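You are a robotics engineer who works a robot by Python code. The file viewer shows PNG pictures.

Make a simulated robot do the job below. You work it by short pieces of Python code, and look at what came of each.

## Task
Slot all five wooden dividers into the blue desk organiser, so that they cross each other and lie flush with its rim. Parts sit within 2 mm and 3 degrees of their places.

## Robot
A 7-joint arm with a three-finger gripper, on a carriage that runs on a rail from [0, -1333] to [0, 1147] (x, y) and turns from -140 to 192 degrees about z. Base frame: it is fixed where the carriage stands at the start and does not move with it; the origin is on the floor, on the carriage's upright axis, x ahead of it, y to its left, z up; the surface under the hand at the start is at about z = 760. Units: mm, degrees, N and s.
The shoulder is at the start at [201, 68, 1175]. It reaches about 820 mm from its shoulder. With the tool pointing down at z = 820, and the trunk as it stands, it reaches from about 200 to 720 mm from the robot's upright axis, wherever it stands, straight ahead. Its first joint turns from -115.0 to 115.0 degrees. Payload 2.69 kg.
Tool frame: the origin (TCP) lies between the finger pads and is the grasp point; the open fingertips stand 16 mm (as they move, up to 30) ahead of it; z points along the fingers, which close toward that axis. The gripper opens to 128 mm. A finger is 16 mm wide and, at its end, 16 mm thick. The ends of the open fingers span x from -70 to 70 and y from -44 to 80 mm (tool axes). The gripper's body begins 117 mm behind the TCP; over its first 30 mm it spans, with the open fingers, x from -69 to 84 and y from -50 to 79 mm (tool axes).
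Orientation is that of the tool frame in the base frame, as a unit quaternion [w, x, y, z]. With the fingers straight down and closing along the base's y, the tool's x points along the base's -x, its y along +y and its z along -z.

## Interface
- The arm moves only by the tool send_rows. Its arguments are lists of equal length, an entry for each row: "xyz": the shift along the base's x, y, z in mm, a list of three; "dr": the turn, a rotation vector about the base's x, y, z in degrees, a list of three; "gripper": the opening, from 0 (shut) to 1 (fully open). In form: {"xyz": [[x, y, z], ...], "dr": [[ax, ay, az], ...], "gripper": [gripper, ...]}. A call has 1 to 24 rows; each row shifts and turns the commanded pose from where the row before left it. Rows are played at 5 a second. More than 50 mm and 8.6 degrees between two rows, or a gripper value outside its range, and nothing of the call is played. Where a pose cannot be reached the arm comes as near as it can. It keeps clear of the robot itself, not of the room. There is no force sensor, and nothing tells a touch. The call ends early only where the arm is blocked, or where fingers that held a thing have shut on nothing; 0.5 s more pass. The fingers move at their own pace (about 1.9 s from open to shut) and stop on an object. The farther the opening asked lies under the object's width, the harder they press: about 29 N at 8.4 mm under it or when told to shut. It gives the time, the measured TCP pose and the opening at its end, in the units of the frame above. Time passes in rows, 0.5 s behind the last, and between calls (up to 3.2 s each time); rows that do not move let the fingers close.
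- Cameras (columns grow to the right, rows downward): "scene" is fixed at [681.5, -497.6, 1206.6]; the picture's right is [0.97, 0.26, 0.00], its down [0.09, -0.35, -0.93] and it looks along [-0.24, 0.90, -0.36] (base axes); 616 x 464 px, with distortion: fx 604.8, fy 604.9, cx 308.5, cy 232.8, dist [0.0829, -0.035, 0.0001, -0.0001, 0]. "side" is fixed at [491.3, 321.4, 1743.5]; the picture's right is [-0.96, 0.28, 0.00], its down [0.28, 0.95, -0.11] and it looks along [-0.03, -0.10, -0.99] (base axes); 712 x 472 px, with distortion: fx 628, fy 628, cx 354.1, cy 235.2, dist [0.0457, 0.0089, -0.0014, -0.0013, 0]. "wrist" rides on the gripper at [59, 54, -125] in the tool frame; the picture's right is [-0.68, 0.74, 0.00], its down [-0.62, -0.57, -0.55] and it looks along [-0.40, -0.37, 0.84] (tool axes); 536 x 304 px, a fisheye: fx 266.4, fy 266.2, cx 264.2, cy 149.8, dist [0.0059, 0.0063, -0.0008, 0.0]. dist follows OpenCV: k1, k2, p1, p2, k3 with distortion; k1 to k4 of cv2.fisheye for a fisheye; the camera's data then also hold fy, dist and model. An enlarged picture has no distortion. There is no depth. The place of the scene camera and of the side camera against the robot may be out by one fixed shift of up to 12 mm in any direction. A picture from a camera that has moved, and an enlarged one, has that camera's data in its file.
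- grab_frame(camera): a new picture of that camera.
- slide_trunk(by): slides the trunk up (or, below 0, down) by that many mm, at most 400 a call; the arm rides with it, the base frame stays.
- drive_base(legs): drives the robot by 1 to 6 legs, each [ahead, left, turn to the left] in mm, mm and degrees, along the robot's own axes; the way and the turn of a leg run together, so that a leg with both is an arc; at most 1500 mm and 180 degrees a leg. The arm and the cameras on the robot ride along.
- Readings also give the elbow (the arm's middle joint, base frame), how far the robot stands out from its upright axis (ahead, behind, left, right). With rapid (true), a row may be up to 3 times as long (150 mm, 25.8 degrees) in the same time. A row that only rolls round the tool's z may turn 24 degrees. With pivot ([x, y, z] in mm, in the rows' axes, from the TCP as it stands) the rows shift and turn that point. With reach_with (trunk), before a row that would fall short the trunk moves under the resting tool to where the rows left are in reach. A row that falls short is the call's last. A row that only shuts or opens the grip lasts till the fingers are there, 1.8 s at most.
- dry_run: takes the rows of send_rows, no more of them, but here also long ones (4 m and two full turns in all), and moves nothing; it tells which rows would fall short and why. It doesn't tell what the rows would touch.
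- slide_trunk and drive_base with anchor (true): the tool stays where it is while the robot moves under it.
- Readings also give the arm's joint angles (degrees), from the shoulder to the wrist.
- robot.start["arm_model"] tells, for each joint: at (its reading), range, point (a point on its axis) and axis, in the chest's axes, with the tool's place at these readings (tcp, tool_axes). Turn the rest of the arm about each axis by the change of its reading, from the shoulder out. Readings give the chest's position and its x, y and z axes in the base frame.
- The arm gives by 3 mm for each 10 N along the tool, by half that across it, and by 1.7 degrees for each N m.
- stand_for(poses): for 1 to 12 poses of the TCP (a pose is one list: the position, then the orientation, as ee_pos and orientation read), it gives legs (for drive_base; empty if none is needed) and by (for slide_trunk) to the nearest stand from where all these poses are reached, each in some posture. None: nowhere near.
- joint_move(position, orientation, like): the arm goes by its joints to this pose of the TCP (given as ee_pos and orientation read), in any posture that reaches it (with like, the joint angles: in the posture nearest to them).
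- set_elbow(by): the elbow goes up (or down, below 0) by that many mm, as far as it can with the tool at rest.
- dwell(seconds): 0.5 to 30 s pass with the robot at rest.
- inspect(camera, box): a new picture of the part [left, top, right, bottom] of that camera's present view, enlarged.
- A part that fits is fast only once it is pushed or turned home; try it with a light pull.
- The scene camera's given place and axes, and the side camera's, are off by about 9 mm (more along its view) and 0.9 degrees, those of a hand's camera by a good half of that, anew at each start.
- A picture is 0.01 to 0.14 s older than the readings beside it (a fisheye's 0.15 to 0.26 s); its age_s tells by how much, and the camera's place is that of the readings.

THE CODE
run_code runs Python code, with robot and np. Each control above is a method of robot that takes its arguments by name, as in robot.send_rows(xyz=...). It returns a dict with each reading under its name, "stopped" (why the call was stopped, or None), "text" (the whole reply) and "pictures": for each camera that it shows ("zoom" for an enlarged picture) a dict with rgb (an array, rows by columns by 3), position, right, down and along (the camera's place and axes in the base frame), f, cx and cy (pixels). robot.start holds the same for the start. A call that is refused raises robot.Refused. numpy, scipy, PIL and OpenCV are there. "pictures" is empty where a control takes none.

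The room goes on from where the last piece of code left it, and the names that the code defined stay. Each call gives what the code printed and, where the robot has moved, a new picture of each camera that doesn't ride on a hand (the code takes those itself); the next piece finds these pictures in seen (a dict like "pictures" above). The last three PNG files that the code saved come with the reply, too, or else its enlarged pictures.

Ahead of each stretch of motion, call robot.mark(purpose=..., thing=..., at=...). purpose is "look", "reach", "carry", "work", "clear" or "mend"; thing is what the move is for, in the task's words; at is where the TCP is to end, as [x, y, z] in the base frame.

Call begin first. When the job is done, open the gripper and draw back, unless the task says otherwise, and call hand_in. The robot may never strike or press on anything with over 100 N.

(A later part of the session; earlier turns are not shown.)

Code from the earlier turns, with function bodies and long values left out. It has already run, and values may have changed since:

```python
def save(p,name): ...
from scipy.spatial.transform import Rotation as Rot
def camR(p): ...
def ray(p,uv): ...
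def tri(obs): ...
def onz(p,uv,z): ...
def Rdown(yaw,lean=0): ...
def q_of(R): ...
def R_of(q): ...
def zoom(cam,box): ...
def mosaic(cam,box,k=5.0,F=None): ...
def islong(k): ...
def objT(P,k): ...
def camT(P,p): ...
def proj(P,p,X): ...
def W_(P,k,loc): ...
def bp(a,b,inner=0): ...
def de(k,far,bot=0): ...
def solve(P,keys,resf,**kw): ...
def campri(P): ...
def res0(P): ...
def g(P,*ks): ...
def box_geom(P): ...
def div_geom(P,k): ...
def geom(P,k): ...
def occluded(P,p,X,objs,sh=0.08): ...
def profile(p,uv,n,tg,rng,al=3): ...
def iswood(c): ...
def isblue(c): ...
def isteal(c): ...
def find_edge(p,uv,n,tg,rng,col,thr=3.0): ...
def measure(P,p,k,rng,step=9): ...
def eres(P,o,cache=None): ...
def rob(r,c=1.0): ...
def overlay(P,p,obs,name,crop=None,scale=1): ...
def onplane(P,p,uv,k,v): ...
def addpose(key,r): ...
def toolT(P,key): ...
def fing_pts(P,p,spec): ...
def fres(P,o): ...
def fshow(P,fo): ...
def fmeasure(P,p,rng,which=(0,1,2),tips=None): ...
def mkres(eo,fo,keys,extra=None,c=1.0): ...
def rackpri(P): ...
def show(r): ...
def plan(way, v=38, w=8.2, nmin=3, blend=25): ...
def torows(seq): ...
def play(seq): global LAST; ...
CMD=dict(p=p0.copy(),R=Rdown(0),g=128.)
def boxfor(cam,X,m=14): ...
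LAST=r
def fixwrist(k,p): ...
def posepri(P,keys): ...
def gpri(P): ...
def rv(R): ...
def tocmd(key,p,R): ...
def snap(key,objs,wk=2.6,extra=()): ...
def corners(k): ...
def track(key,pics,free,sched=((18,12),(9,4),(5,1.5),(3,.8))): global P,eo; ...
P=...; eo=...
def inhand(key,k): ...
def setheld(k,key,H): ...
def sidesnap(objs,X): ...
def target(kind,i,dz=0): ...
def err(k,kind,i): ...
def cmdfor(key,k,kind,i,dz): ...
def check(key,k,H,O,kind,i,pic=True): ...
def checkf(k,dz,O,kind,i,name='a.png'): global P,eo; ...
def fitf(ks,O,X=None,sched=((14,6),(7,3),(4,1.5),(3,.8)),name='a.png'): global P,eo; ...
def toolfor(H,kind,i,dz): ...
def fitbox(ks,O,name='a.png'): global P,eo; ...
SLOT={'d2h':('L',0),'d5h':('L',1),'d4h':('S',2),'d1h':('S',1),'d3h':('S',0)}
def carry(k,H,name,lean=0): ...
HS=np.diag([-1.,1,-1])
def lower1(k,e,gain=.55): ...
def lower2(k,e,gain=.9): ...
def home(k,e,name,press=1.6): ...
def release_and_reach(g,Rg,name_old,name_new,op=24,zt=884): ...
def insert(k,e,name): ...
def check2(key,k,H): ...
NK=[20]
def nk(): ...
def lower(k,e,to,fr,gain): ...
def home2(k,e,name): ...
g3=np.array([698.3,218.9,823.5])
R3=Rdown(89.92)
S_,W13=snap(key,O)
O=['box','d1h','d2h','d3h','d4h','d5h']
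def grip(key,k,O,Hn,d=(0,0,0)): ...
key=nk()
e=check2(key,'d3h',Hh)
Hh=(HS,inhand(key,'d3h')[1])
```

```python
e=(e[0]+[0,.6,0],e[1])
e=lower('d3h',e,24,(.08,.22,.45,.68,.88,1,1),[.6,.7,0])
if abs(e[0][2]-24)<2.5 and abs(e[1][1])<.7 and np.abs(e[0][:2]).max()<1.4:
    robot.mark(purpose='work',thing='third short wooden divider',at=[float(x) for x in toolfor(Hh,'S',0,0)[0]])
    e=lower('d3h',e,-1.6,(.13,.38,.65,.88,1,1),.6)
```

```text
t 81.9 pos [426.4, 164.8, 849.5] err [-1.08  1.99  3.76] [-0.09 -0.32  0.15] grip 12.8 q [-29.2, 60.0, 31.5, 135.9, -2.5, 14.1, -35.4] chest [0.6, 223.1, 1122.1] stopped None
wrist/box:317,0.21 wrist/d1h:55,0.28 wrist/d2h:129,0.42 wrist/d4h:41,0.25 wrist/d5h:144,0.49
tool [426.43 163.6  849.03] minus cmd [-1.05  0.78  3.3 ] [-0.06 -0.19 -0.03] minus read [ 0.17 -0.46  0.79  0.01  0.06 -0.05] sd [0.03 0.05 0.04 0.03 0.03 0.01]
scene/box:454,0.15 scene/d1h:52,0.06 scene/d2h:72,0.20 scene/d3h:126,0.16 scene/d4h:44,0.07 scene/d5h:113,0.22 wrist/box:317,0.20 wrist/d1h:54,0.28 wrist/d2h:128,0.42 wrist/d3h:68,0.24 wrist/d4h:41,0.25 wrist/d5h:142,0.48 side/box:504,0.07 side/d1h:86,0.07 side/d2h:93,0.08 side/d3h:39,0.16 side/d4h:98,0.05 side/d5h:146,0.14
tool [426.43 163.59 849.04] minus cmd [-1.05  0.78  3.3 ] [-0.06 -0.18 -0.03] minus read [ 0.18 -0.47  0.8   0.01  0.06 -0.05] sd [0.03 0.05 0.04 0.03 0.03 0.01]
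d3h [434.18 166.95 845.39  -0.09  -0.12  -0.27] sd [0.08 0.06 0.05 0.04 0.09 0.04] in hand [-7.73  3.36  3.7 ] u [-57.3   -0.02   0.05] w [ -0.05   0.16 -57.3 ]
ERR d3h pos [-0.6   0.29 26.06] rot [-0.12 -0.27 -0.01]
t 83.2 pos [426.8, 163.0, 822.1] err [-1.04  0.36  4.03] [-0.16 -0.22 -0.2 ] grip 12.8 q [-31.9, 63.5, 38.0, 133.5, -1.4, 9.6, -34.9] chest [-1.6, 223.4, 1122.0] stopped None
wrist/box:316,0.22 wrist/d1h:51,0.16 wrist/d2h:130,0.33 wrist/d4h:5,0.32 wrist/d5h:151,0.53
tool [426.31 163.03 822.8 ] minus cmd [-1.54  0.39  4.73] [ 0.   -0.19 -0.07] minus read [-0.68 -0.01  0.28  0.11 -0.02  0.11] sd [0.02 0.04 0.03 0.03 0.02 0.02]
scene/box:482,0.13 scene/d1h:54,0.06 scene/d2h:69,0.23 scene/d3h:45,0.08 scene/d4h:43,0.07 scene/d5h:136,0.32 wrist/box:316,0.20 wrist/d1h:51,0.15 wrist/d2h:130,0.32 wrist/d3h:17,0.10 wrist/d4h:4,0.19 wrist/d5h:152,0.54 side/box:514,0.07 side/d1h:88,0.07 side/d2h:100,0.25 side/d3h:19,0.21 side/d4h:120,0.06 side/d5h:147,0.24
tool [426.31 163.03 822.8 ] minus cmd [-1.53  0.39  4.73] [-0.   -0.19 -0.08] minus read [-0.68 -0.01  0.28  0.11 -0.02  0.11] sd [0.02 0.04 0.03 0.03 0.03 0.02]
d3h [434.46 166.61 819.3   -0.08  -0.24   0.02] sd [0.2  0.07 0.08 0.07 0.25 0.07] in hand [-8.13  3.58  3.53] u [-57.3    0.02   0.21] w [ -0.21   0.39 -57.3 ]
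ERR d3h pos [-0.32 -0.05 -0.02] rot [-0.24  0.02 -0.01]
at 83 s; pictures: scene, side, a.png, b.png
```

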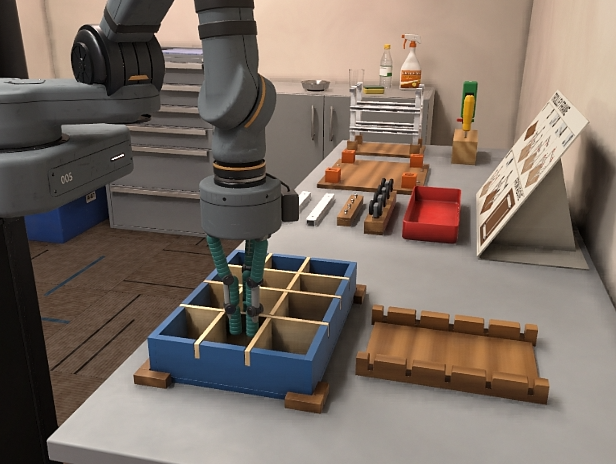

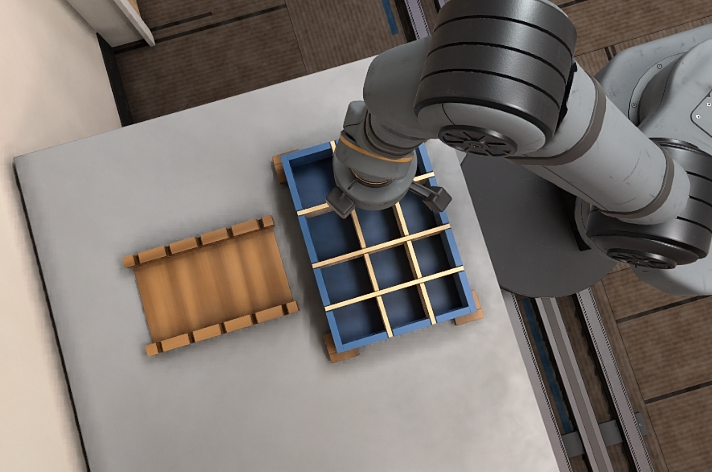

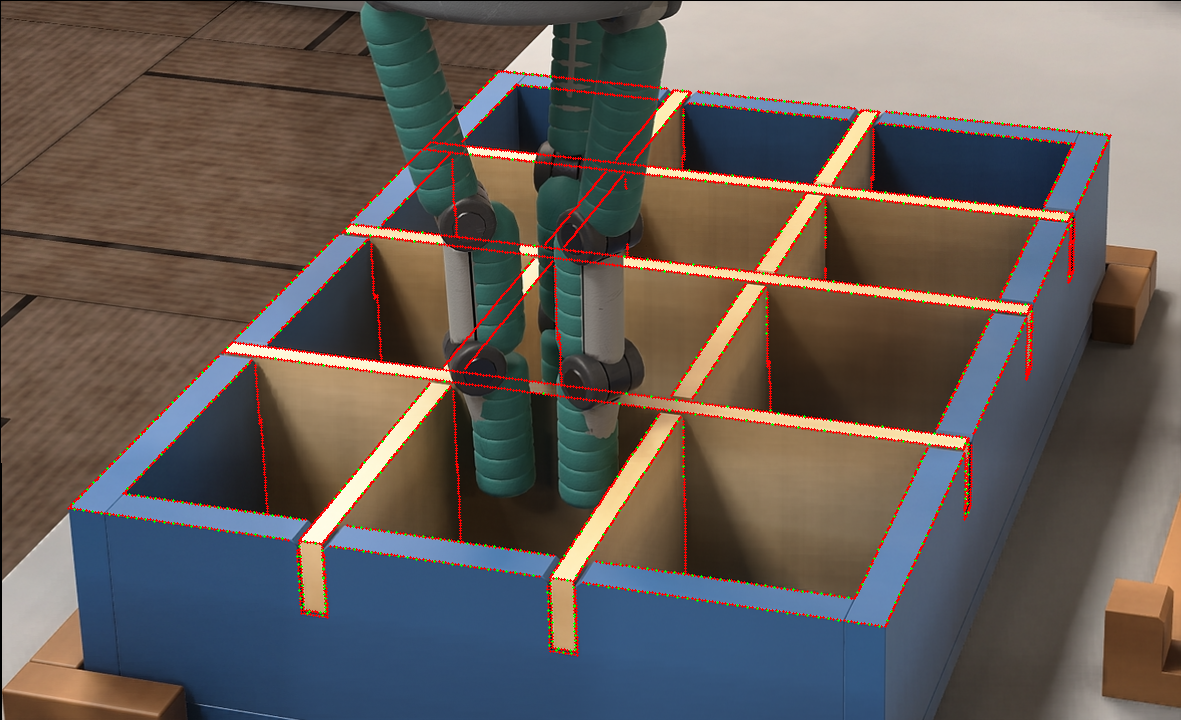

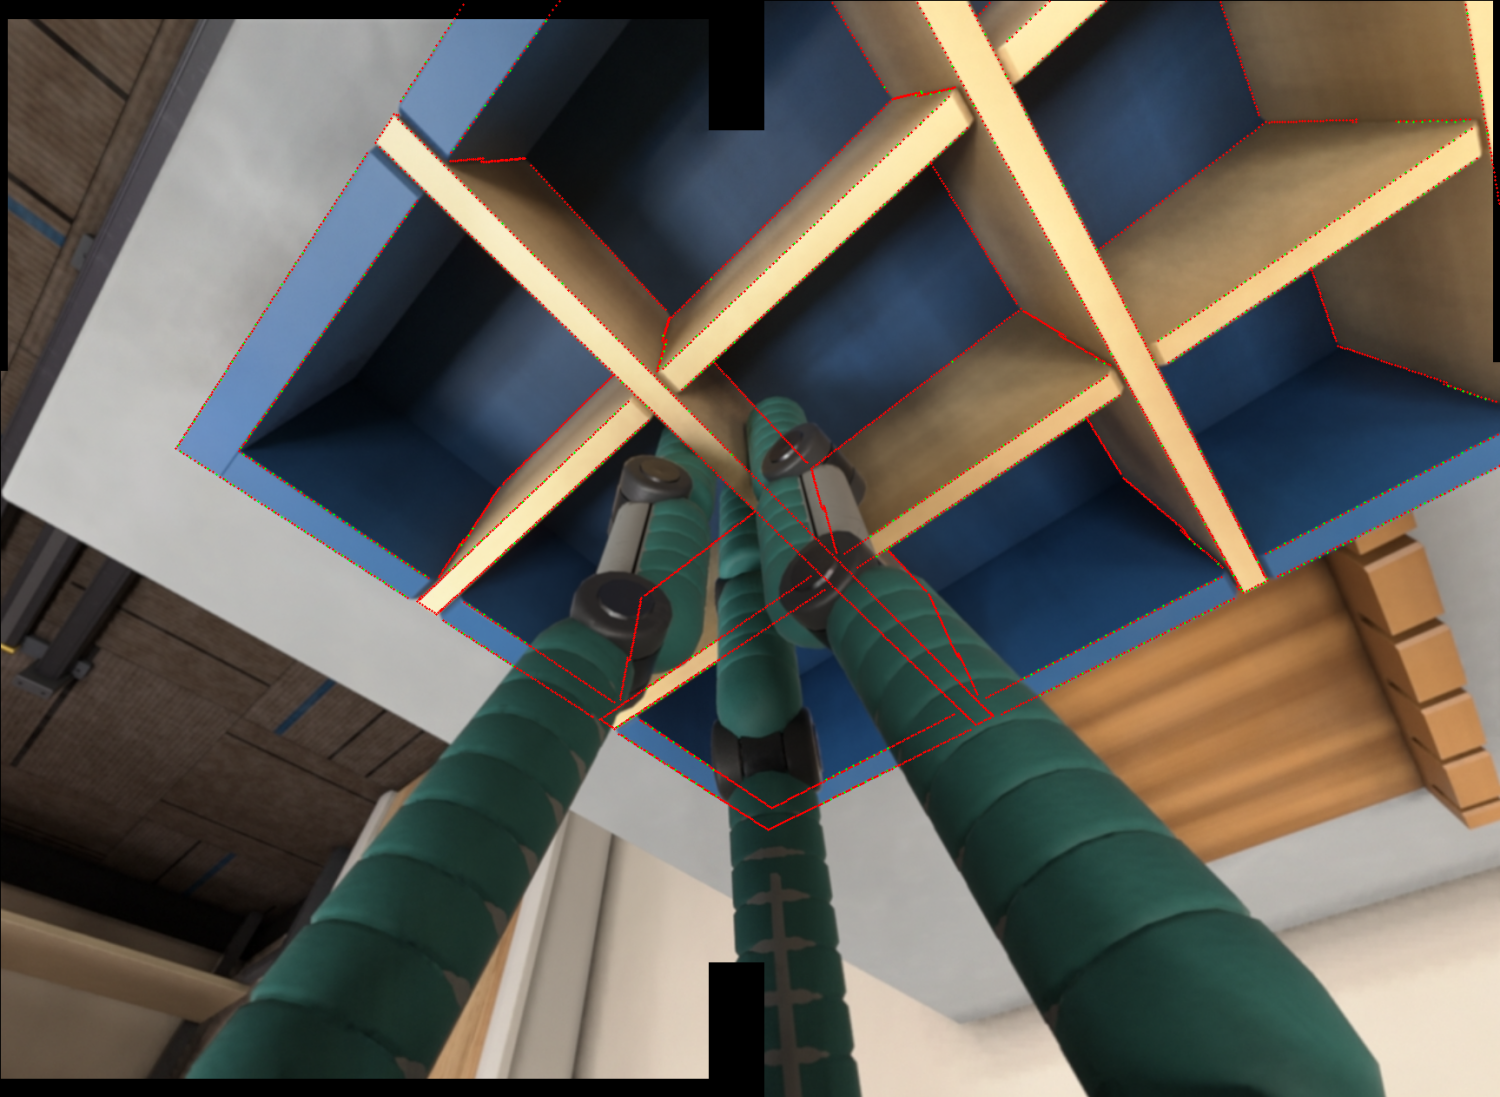

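```python
c=CMD['p'].copy(); Rc=CMD['R']; old=dict(CMD); c1=c+[0,-1.5,6]; CMD.update(g=24,p=c1)
end=np.array([465,150,985.])
seq=plan([(np.array([c1[0],c1[1],872]),Rc,24),(end,Rc,128)],v=30); CMD.update(old)
seq=[(c,Rc,24),(c1,Rc,24)]+seq
t=robot.dry_run(**torows(seq))['text']; print(t); assert 'every row' in t
robot.mark(purpose='clear',thing='third short wooden divider',at=[float(x) for x in end])
r=play(seq)
S,T=fitbox(['d2h','d5h','d4h','d1h','d3h'],O)
save(S,'b.png')
```

```text
every row is in reach
t 86.1 pos [465.7, 152.0, 986.4] err [0.7 2.  1.4] [-0.16  0.12 -0.09] grip 128.2 q [-23.2, 50.0, 12.5, 119.2, -15.3, 56.4, -41.7] chest [0.6, 223.9, 1122.4] stopped None
scene/box:513,0.13 scene/d2h:137,0.29 scene/d5h:139,0.18 scene/d4h:50,0.09 scene/d1h:67,0.09 scene/d3h:60,0.08 side/box:478,0.07 side/d2h:121,0.07 side/d5h:111,0.10 side/d4h:79,0.04 side/d1h:76,0.05 side/d3h:46,0.04
box [434.85 226.68 819.32  -0.08]
ERR d2h pos [-0.01  0.18 -0.13] rot [ 0.01  1.29 -0.02]
ERR d5h pos [ 0.01 -0.05 -0.13] rot [ 0.01 -0.11 -0.01]
ERR d4h pos [-0.23 -0.44 -0.11] rot [-0.11 -0.03 -0.01]
ERR d1h pos [ 0.23  0.14 -0.07] rot [ 0.07 -0.02 -0.03]
ERR d3h pos [-0.24 -0.1  -0.07] rot [-0.   -0.03 -0.12]
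at 86 s; pictures: scene, side, a.png, b.png
```

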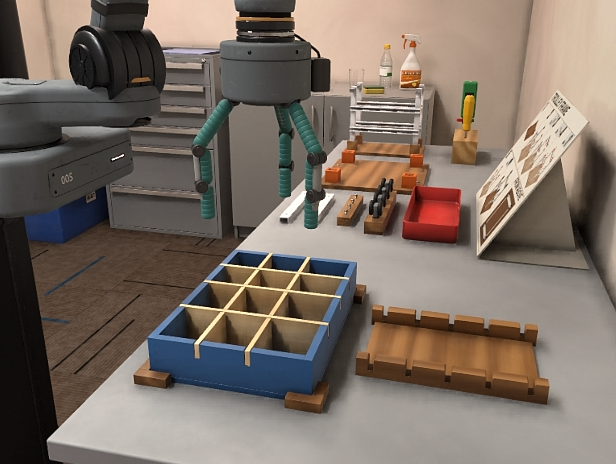

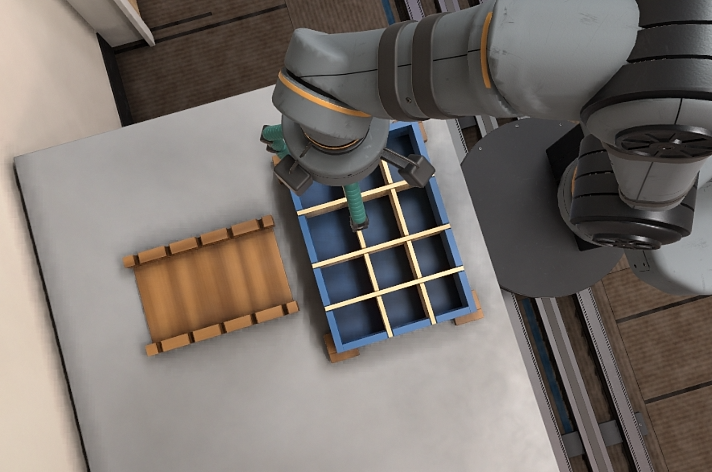

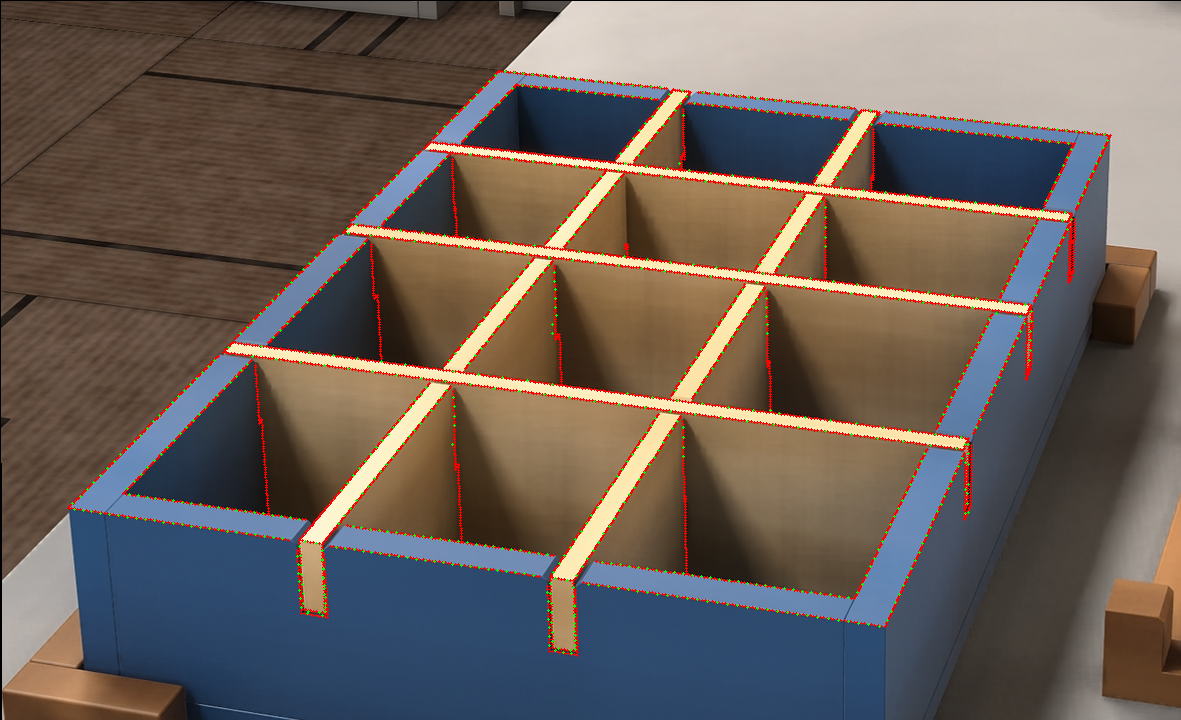

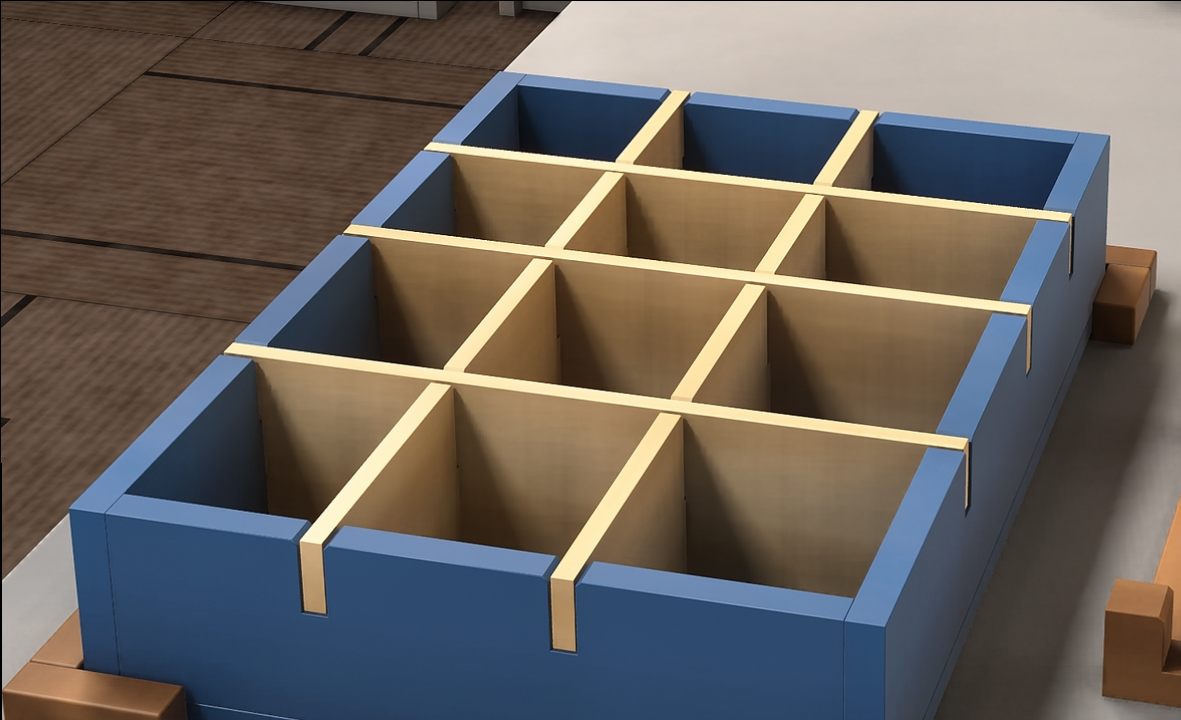

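Request:
hand_in()

```text
Handed in.
```

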